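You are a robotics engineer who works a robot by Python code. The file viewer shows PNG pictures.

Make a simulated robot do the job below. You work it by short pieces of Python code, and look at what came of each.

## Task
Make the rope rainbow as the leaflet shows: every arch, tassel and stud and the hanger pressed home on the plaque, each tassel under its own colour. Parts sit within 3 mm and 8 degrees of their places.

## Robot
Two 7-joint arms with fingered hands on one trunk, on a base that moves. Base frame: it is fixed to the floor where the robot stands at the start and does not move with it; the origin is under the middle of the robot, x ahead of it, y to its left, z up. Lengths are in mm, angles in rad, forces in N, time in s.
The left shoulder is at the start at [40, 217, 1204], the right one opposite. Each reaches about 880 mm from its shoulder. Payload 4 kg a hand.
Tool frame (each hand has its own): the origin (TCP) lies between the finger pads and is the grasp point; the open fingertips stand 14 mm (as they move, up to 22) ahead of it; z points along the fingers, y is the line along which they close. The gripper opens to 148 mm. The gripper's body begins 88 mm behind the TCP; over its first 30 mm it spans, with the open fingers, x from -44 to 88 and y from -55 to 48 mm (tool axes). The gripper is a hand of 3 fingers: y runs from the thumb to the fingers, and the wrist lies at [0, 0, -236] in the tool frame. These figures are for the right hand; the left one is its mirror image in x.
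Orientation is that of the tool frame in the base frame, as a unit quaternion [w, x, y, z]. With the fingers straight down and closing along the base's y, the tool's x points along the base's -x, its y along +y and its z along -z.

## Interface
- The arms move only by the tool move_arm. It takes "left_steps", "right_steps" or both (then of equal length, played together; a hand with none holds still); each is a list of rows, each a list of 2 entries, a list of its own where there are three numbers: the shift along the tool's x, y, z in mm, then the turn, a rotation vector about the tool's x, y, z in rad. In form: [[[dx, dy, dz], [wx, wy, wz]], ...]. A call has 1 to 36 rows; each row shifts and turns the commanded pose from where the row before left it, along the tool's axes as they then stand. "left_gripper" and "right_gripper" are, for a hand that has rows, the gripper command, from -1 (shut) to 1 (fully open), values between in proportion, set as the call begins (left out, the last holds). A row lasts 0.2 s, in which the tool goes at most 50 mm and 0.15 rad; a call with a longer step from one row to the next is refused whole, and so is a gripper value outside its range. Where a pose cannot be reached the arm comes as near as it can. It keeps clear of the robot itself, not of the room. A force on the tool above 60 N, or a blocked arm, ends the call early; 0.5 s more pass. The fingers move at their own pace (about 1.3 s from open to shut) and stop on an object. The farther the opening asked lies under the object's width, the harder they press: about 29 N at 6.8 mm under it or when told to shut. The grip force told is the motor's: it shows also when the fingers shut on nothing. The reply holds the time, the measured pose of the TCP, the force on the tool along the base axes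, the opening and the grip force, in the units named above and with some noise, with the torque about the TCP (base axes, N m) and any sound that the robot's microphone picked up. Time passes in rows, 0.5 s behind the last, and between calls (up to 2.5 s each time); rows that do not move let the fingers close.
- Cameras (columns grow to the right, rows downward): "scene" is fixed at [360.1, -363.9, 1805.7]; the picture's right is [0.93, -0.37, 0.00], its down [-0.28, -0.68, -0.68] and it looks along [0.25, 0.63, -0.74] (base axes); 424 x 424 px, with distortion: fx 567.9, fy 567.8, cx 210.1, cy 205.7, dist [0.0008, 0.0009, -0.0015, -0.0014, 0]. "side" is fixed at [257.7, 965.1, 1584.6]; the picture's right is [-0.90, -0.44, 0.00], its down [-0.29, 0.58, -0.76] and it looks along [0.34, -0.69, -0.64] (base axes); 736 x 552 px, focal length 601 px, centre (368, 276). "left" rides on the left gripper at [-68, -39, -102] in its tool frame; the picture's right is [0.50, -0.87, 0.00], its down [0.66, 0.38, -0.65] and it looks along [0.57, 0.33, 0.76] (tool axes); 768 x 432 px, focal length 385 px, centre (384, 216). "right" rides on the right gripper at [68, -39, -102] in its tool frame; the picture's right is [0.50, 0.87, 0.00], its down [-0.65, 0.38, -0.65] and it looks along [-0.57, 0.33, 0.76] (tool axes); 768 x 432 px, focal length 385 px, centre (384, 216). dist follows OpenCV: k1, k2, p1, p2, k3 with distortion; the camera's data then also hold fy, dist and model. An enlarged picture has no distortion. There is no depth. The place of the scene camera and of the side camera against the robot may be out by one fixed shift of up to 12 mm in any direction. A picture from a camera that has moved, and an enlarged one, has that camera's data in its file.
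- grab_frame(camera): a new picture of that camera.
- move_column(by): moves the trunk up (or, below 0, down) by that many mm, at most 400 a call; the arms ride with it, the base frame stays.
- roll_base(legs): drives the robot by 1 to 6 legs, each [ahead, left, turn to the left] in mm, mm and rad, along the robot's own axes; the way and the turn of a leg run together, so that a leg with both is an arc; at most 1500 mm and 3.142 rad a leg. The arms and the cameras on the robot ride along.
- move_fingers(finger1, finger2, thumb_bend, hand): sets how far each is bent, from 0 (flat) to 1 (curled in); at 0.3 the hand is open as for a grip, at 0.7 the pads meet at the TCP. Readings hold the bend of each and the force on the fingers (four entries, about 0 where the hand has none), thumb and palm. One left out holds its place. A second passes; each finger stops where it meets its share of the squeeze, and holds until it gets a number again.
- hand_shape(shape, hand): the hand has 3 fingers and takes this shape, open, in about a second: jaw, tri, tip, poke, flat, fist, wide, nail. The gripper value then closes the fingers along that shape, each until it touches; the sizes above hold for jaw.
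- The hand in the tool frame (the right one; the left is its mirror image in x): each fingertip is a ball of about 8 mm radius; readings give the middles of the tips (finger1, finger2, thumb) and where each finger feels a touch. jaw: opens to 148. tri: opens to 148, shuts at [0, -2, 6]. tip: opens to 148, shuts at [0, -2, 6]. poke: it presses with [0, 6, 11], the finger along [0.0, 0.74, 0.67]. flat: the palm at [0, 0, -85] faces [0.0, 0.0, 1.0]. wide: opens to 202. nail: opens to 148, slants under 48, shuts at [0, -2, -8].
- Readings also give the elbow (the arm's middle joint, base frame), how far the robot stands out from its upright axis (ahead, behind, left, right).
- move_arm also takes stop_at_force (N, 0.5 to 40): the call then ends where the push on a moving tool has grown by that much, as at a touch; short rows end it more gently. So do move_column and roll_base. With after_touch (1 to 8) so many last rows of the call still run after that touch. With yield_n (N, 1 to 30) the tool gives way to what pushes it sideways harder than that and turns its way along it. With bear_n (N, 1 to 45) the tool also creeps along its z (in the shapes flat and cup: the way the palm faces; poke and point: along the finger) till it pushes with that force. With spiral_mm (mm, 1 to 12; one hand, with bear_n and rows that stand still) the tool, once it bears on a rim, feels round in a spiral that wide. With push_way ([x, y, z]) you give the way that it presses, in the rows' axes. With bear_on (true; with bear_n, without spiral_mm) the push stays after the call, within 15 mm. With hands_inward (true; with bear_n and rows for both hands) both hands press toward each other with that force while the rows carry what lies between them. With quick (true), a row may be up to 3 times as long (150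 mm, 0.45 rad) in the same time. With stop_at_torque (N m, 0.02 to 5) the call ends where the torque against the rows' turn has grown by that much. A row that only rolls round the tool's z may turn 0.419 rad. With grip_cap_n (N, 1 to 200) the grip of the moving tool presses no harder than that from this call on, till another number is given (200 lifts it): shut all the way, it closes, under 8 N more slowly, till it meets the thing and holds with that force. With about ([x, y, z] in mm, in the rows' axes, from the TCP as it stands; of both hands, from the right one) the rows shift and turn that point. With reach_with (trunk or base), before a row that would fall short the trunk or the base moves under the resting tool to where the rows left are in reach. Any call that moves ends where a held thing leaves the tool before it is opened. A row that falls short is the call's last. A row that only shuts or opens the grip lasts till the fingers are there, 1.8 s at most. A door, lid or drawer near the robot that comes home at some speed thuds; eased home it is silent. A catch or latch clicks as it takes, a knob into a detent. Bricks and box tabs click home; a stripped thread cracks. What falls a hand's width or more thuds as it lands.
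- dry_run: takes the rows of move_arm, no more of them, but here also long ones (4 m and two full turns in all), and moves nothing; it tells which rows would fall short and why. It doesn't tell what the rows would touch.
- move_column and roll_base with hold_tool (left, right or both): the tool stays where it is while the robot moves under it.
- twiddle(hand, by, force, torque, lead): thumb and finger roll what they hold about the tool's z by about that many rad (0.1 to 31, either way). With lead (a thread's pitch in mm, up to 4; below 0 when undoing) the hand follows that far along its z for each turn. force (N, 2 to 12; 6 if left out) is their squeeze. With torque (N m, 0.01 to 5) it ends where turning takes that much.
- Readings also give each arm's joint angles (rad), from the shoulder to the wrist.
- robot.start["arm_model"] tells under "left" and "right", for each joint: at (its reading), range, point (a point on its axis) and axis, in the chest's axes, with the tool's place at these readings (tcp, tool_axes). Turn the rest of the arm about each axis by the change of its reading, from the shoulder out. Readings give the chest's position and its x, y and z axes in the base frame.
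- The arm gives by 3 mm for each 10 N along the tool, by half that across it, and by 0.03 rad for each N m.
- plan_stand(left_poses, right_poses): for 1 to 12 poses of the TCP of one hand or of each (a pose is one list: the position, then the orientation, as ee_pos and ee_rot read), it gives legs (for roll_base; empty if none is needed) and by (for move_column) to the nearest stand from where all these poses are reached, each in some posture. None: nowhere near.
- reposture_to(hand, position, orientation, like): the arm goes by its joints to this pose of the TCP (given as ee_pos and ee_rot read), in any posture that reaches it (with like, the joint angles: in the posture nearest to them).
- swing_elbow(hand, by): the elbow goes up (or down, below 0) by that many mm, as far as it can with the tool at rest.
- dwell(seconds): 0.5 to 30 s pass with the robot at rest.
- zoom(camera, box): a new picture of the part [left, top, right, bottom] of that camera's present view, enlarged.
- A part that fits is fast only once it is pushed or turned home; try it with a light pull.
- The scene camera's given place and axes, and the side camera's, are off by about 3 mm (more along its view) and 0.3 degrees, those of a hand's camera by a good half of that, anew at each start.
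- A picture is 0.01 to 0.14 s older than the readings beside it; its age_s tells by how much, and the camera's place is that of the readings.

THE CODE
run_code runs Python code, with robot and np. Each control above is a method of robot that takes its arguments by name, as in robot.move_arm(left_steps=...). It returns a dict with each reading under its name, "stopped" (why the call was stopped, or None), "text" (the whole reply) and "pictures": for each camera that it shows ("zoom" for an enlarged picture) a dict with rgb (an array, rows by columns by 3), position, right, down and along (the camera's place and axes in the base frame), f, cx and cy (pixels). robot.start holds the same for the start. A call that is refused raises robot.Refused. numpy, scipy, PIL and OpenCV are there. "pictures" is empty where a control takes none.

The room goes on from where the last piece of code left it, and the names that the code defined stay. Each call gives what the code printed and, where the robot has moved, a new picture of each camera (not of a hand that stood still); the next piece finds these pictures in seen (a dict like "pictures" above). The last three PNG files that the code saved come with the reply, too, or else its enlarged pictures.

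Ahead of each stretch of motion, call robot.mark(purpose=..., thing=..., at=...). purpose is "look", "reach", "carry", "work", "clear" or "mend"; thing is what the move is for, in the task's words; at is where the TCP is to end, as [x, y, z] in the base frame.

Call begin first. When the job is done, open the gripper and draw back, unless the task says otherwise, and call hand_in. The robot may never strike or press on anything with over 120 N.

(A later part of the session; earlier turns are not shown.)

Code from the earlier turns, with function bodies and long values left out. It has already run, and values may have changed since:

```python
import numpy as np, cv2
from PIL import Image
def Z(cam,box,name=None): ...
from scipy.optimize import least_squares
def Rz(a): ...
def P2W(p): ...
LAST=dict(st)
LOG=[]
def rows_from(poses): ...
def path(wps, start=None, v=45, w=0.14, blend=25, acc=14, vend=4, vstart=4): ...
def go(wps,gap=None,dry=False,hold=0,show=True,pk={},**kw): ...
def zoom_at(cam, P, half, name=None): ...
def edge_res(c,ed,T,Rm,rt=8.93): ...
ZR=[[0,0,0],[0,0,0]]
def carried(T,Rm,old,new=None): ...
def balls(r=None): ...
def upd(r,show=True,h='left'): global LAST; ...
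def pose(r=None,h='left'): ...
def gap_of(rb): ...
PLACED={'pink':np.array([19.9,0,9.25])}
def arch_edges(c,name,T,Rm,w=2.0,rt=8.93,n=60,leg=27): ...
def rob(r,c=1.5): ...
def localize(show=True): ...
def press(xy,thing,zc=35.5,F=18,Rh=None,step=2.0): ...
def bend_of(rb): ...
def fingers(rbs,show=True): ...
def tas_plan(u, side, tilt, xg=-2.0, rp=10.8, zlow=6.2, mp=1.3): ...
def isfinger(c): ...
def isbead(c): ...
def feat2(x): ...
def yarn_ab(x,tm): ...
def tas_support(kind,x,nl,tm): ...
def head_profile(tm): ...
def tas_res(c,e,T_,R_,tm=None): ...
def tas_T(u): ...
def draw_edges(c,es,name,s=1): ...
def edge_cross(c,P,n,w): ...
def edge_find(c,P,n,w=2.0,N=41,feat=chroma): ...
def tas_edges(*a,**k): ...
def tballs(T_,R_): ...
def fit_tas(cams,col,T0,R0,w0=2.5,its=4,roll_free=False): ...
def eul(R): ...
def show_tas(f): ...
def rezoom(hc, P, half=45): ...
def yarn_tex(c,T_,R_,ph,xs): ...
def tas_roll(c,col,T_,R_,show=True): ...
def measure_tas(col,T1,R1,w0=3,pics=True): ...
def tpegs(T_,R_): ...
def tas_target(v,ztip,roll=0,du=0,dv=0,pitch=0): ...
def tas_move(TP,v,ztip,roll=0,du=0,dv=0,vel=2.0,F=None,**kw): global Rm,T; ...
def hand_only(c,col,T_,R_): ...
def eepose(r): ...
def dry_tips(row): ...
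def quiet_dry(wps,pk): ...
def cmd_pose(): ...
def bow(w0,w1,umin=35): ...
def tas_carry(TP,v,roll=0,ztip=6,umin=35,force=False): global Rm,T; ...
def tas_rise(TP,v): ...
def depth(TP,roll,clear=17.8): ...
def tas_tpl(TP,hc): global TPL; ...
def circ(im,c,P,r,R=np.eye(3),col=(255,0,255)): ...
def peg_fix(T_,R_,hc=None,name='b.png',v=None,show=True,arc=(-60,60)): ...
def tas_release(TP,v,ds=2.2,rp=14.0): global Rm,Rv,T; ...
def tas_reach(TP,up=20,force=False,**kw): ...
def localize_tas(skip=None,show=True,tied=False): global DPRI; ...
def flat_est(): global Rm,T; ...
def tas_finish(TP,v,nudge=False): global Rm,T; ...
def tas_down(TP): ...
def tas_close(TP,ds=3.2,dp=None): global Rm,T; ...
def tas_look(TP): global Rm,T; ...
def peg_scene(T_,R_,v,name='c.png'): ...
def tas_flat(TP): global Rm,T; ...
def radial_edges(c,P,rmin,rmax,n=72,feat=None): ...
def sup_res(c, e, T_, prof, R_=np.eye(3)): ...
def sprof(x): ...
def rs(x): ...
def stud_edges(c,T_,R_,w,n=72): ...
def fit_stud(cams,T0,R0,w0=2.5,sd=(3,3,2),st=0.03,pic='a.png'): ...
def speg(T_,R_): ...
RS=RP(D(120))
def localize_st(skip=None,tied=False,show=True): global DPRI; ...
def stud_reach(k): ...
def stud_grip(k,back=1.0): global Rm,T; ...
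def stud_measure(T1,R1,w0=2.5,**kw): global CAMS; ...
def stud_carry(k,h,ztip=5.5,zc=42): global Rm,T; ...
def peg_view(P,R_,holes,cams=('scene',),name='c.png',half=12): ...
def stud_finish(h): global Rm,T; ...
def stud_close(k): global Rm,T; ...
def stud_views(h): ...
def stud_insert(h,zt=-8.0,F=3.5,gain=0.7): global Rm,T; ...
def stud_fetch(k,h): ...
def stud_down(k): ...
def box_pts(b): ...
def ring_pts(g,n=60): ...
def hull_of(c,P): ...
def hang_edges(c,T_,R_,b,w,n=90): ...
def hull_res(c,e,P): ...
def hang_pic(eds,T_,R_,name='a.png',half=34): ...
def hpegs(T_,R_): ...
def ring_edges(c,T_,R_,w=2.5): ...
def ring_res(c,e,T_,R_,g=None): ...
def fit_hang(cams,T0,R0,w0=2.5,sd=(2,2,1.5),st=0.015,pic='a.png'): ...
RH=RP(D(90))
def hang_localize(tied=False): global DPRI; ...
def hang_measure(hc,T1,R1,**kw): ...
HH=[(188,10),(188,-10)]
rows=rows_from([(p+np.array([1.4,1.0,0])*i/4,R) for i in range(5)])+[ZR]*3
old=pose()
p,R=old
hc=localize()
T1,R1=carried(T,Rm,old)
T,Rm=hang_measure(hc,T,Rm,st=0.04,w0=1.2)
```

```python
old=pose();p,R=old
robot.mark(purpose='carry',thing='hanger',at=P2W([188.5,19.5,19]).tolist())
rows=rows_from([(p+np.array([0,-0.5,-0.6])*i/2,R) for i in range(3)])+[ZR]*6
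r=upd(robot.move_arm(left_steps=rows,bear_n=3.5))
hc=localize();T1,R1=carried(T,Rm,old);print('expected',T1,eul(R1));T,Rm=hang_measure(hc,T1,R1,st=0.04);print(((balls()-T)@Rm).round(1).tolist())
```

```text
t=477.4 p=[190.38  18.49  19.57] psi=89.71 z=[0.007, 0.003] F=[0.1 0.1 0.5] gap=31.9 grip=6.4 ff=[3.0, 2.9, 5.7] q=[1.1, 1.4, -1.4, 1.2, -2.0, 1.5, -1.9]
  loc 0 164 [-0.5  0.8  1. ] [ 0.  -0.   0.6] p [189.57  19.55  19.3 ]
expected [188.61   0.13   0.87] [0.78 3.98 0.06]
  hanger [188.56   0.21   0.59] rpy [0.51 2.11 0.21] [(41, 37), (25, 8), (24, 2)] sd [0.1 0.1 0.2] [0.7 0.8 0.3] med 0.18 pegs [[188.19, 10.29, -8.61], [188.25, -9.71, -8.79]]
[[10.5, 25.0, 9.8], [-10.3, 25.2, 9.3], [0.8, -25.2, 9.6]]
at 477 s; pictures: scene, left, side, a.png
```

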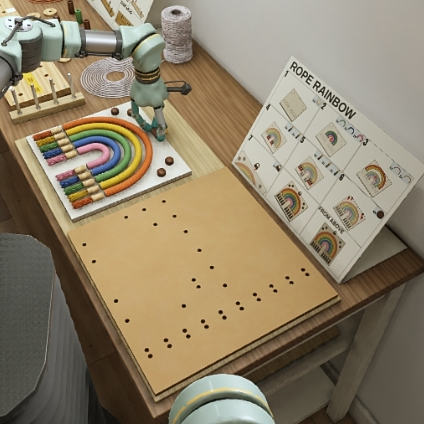

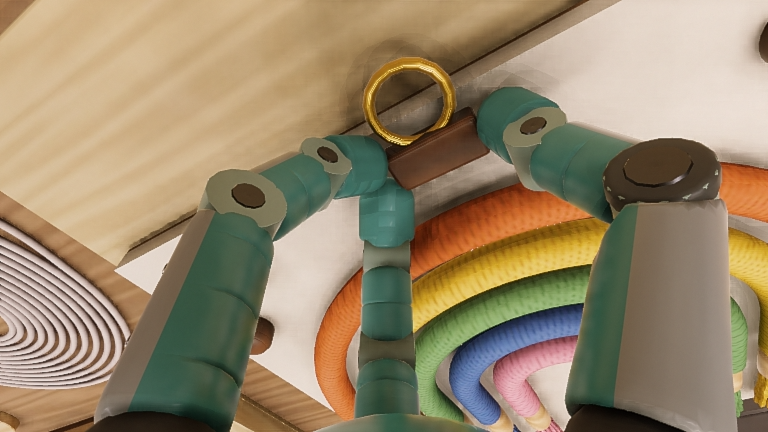

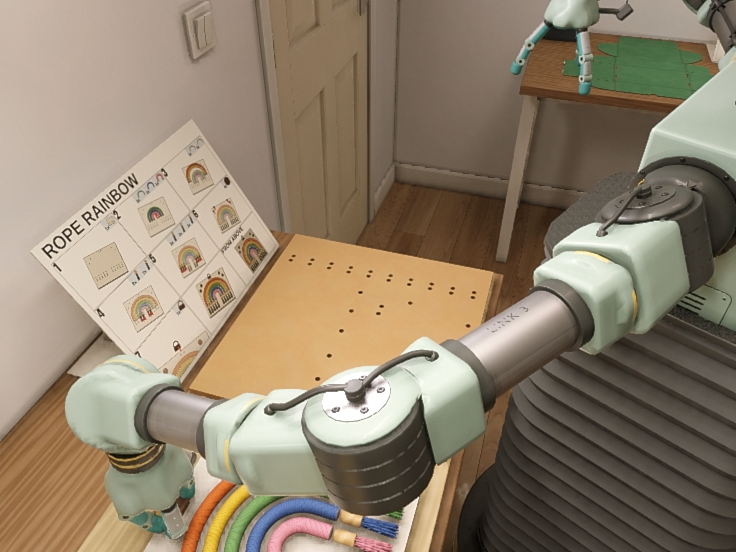

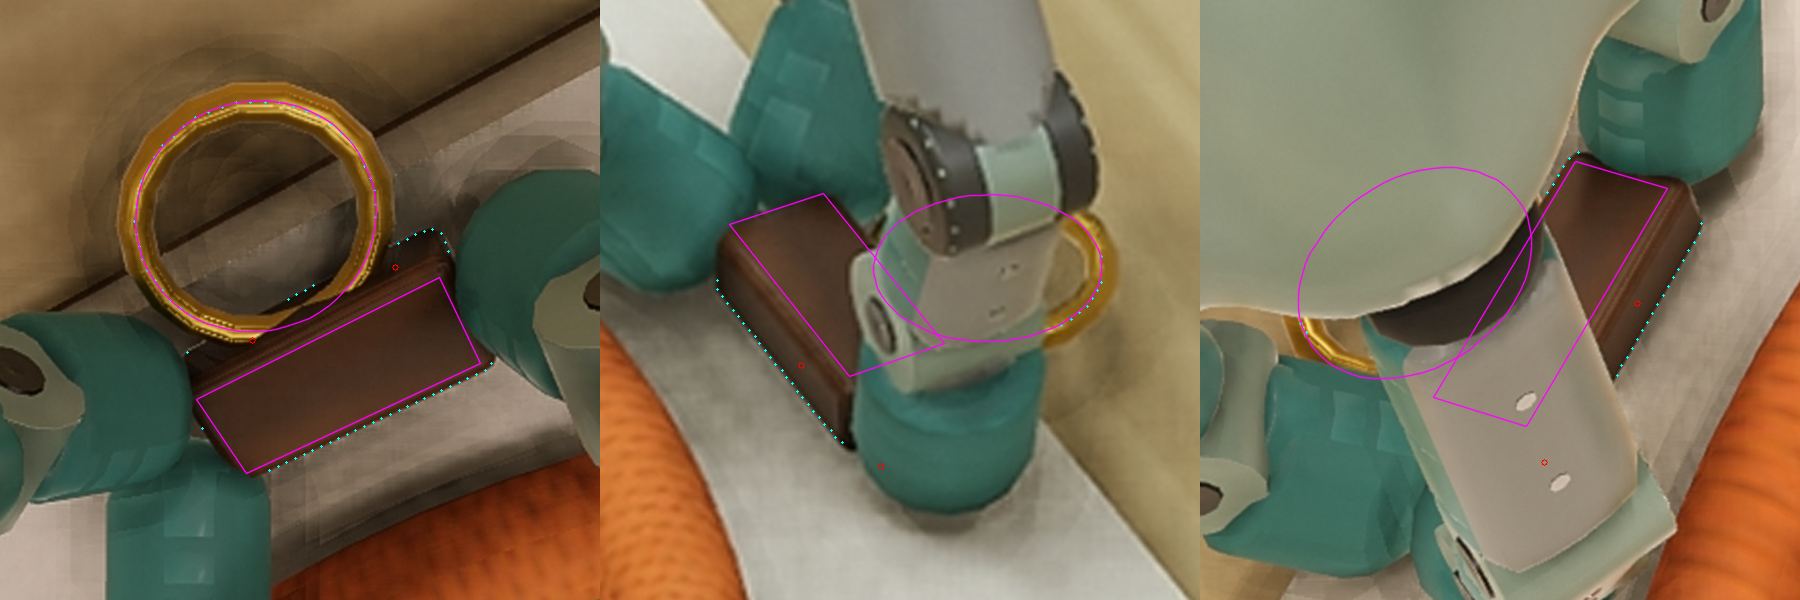

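```python
top=np.array([188,1.0,36.5]);robot.mark(purpose='clear',thing='hanger',at=P2W(top).tolist())
t=np.array(LAST['left_fingertips'][2]);fingers([13.0,13.0,np.hypot(*t[:2])+3.3+3.5]);localize(False)
p,R=pose();r=go([(p+[0,0.6,13],R,6),(top,RH,9)],pk=dict(v=9,w=0.06,acc=8,vend=3,vstart=2.5,blend=4));hc=localize()
if r['stopped']: p,R=pose();go([(np.r_[p[:2],33],R,6),(top,RH,9)],pk=dict(v=9,w=0.06,acc=8,vend=3,vstart=2.5,blend=4));hc=localize()
T,Rm=hang_measure(hc,np.array([188,0,0.]),np.eye(3),st=0.04)
if T[2]<1.5 and np.linalg.norm(T[:2]-[188,0])<1.5 and np.linalg.norm(pose()[0]-top)<4:
    print('SNAP',press((187.6,1.0),'hanger',zc=29,Rh=RH));localize()
```

```text
t=478.8 p=[190.57  19.1   19.43] psi=89.76 z=[0.008, 0.006] F=[-0.4  0.9  3.2] gap=37.1 grip=3.3 ff=[5.0, 1.2, 0.0] q=[1.1, 1.4, -1.4, 1.2, -2.0, 1.5, -1.9]
t=480.2 p=[187.43  -1.26  34.33] psi=90.16 z=[-0.007, 0.002] F=[ 0.2  0.6 -0.4] gap=35.7 grip=0.1 ff=[0.0, 0.1, 0.0] q=[1.1, 1.4, -1.4, 1.3, -2.0, 1.6, -1.8]
  loc 0 216 [-0.4  0.2  0.7] [ 0.  -0.1  0.3] p [187.1   -0.66  33.91]
  hanger [188.58  -0.57   0.23] rpy [-0.52 -1.18 -0.24] [(41, 34), (33, 0), (23, 5)] sd [0.1 0.1 0.1] [0.5 0.7 0.3] med 0.2 pegs [[188.81, 9.34, -9.16], [188.72, -10.66, -8.98]]
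t=483.0 p=[188.82   1.78  29.65] psi=89.97 z=[0.003, 0.002] F=[-1.2 -0.2  4. ] gap=0.0 grip=2.5 ff=[0.1, 7.0, 0.0] q=[1.1, 1.4, -1.4, 1.2, -2.0, 1.6, -1.8]
   >> heard: snap
   >> stopped in row 11 (left hand): the force on the tool changed by as much as was asked; the commanded pose now lies on the row's line, as far along as the tool got
SNAP True
  loc 0 215 [-0.2  0.5 -0.1] [-0.3  0.   0.2] p [188.62   2.15  30.05]
at 483 s; pictures: scene, left, side, a.png
```

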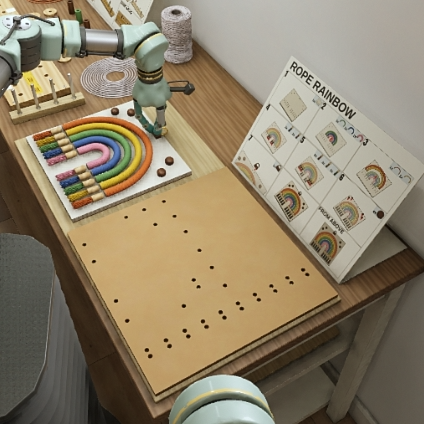

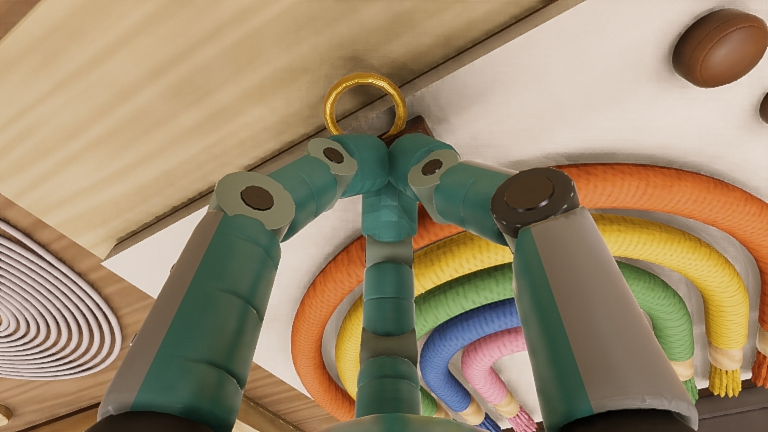

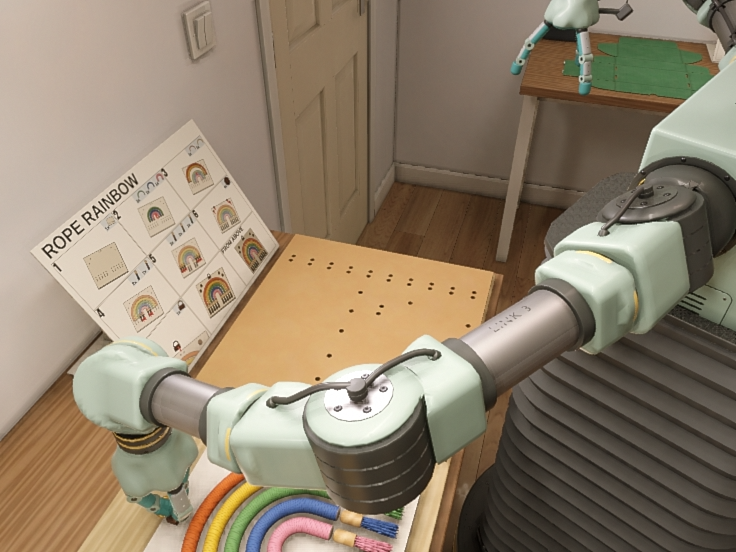

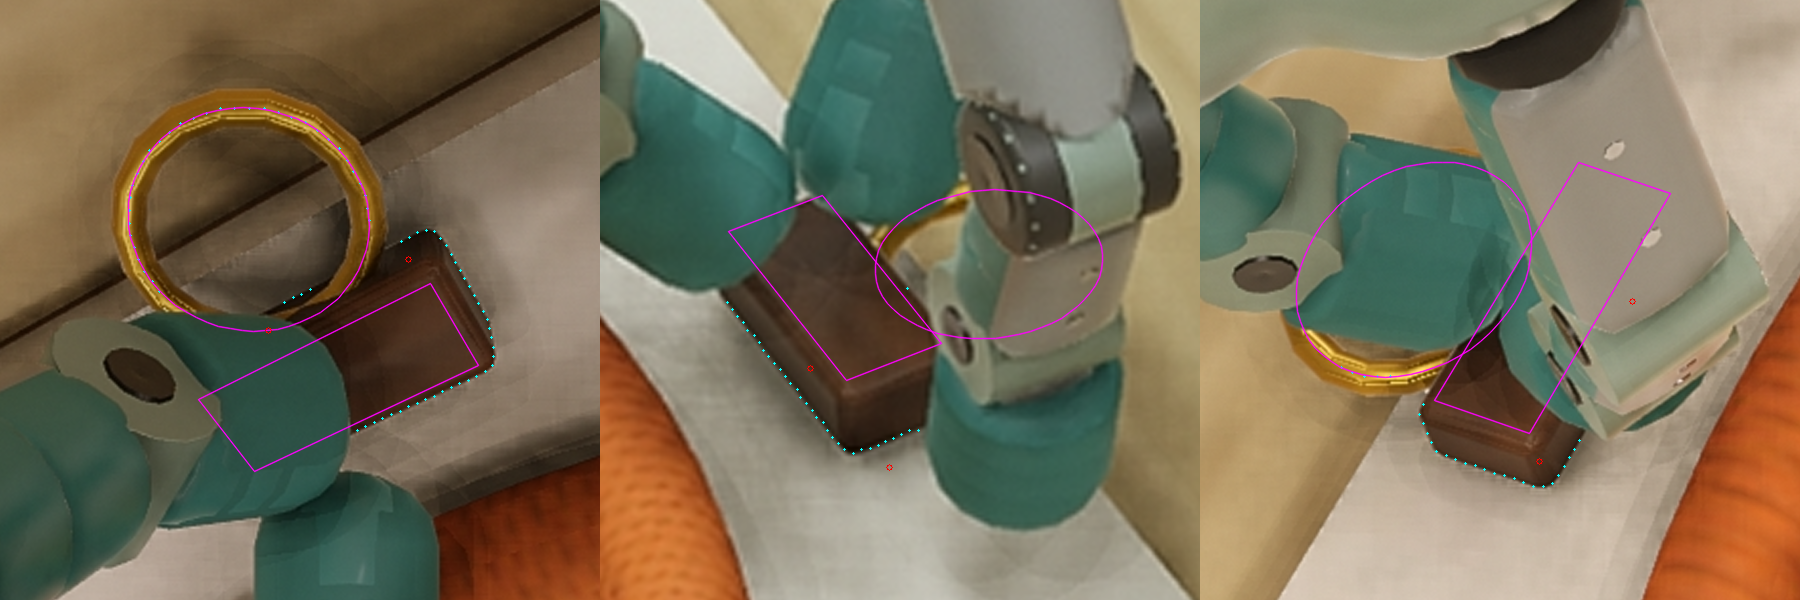

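```python
c0=cmd_pose();end=np.array([-40,120,190.]);up=c0[0]+[-3,2,42]
w1=[(up,c0[1])];pk1=dict(v=22,acc=11,vend=8,vstart=4,start=c0)
w2=[(up+[-25,12,55],c0[1]),(end,RS)];pk2=dict(v=42,acc=10,vend=3,vstart=8,blend=30,start=(up,c0[1]))
t=robot.dry_run(left_steps=path(w1,**pk1)+path(w2,**pk2))['text'];print(t[:200])
if 'every row is in reach' in t:
    robot.mark(purpose='clear',thing='rope rainbow',at=P2W(end).tolist())
    r=go(w1,pk=pk1)
    if not r['stopped']: r=upd(robot.move_arm(left_steps=path(w2,**pk2),left_gripper=1))
    z=Z('scene',[15,75,205,265],'a.png')
```

```text
every row is in reach
left fingertips at the last pose, as now bent (base frame): [[415.0, 807.0, 1025.0], [405.0, 799.0, 1025.0], [418.0, 794.0, 1025.0]]
t=484.1 p=[186.62   5.05  70.52] psi=90.02 z=[-0.001, -0.007] F=[-0.6  0.3 -0.5] gap=0.0 grip=14.2 ff=[0.0, 0.1, 0.0] q=[1.2, 1.5, -1.3, 1.3, -2.1, 1.7, -1.9]
t=486.7 p=[-40.4  118.58 189.34] psi=119.79 z=[0.001, -0.001] F=[ 0.   0.3 -0.3] gap=148.1 grip=0.0 ff=[0.0, 0.0, 0.0] q=[1.3, 2.2, -1.3, 1.8, -2.1, 2.0, -1.6]
at 487 s; pictures: scene, left, side, a.png
```

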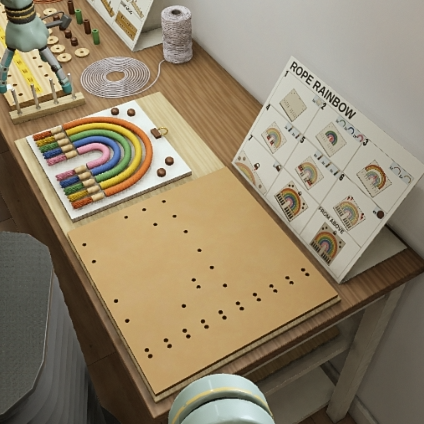

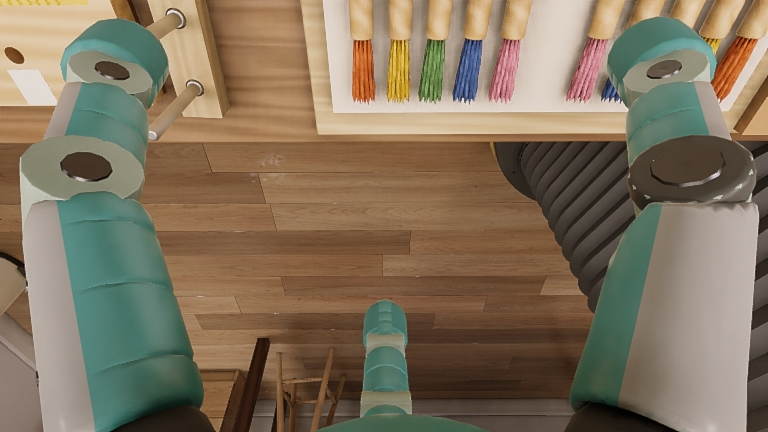

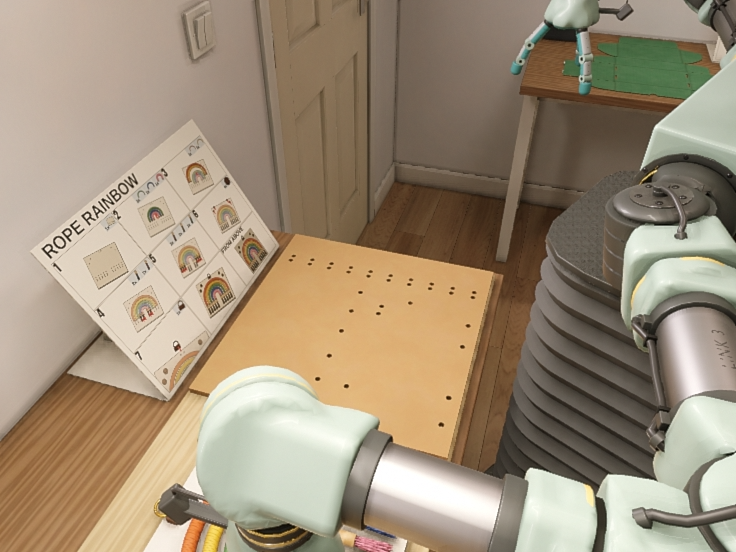

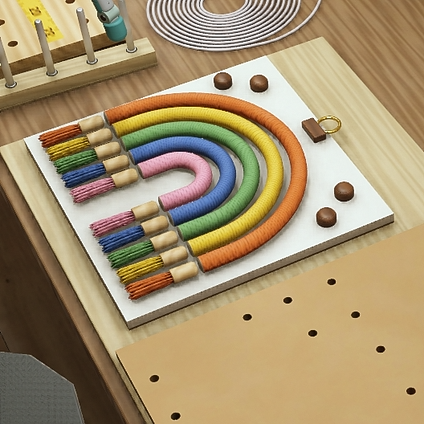

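```python
print('snaps',sum(l['text'].count('snap') for l in LOG),'other sounds',[x for l in LOG for x in l['text'].split('\n') if x.startswith('heard') and 'snap' not in x])
for v,col in zip((30,56,82,108,134),('pink','blue','green','yellow','orange')):
    for sg_ in(1,-1):
        T0=np.array([-28.5,sg_*v,8.]);c=zoom_at('scene',T0+[-12,0,0],40);xx=np.zeros(3);po=lambda x:(T0+[x[0],x[1],0],Rz(x[2]))
        for it in range(3):
            e=tas_edges(c,col,*po(xx),2.0 if it==0 else 1.3);xx=least_squares(lambda x:rob(tas_res(c,e,*po(x))/0.3),xx,x_scale=[1,1,.02]).x
        print(col,sg_*v,'off',xx[:2].round(1),'yaw',np.degrees(xx[2]).round(1),len(e))
for h in[(135,134),(170,108),(135,-134),(170,-108)]:
    fit_stud([zoom_at('scene',np.r_[h,4],35)],np.r_[h,0.],np.eye(3),w0=2,sd=(3,3,0.2),st=0.01,pic=None)
fit_hang([zoom_at('scene',[194,0,4],35)],np.array([188,0,0.]),np.eye(3),w0=2,sd=(3,3,0.2),pic=None)
for k,T_ in PLACED.items():
    c=zoom_at('scene',[60,0,8],190);e=arch_edges(c,k,T_,np.eye(3),2.5);print('arch',k,T_,len(e),'median edge error',np.median(np.abs(edge_res(c,e,T_,np.eye(3)))).round(2))
ims=[]
for P in([-35,70,5],[-35,-70,5],[160,70,5],[160,-70,5]): ims.append(cv2.resize(zoom_at('scene',P,95)['rgb'],(640,640),interpolation=cv2.INTER_CUBIC))
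Image.fromarray(np.vstack([np.hstack([ims[0],ims[2]]),np.hstack([ims[1],ims[3]])])).save('a.png')
```

```text
snaps 20 other sounds []
pink 30 off [0.  0.1] yaw -0.2 102
pink -30 off [-0.1 -0.1] yaw 0.2 101
blue 56 off [-0.1  0.3] yaw -2.0 100
blue -56 off [-0.  -0.1] yaw 0.4 100
green 82 off [-0.1  0.2] yaw -2.7 92
green -82 off [-0.1  0. ] yaw 0.3 96
yellow 108 off [0.1 0.1] yaw -0.4 92
yellow -108 off [0.1 0. ] yaw -0.5 98
orange 134 off [ 0.  -0.1] yaw -0.8 81
orange -134 off [ 0.2 -0.2] yaw -1.2 76
  stud [135.19 133.73  -0.07] tilt [0.57 1.09] [67] sd [0.2 0.5 0.4] [1. 1.] med 0.88 tip [135.09 133.55  -9.37]
  stud [170.12 107.72  -0.07] tilt [0.43 0.92] [65] sd [0.3 0.5 0.4] [1. 1.] med 0.77 tip [170.05 107.57  -9.37]
  stud [ 135.25 -134.48   -0.07] tilt [0.06 0.8 ] [72] sd [0.2 0.4 0.4] [1. 1.] med 0.73 tip [ 135.24 -134.61   -9.37]
  stud [ 170.25 -108.39   -0.07] tilt [0.35 0.8 ] [69] sd [0.2 0.4 0.4] [1. 1.] med 0.66 tip [ 170.19 -108.52   -9.37]
  hanger [188.46  -0.03  -0.02] rpy [-0.6  -0.24 -0.29] [(69, 29)] sd [0.2 0.5 0.4] [0.5 0.6 0.4] med 0.29 pegs [[188.55, 9.87, -9.43], [188.45, -10.13, -9.22]]
arch pink [19.9   0.    9.25] 68 median edge error 0.25
arch blue [19.9   0.    9.25] 67 median edge error 0.5
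arch green [20.    0.    9.25] 70 median edge error 0.38
arch yellow [20.    0.    9.25] 52 median edge error 0.38
arch orange [20.    0.    9.25] 44 median edge error 0.38
at 487 s; pictures: a.png
```

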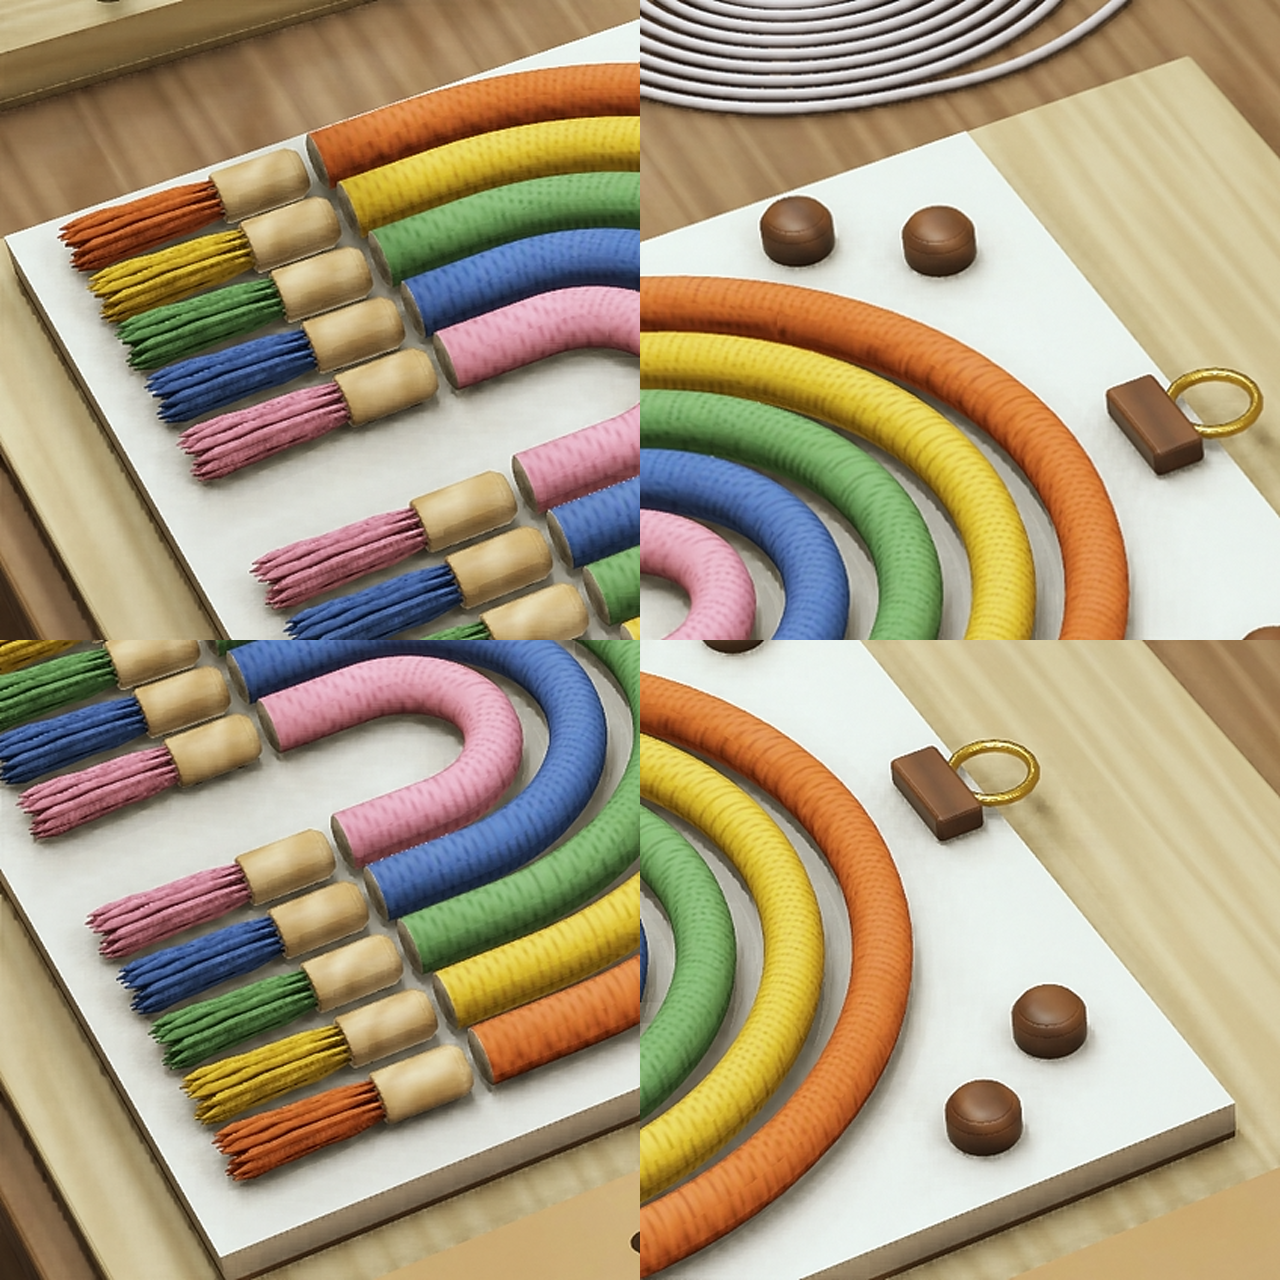

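Request:
hand_in()

```text
Handed in.
```

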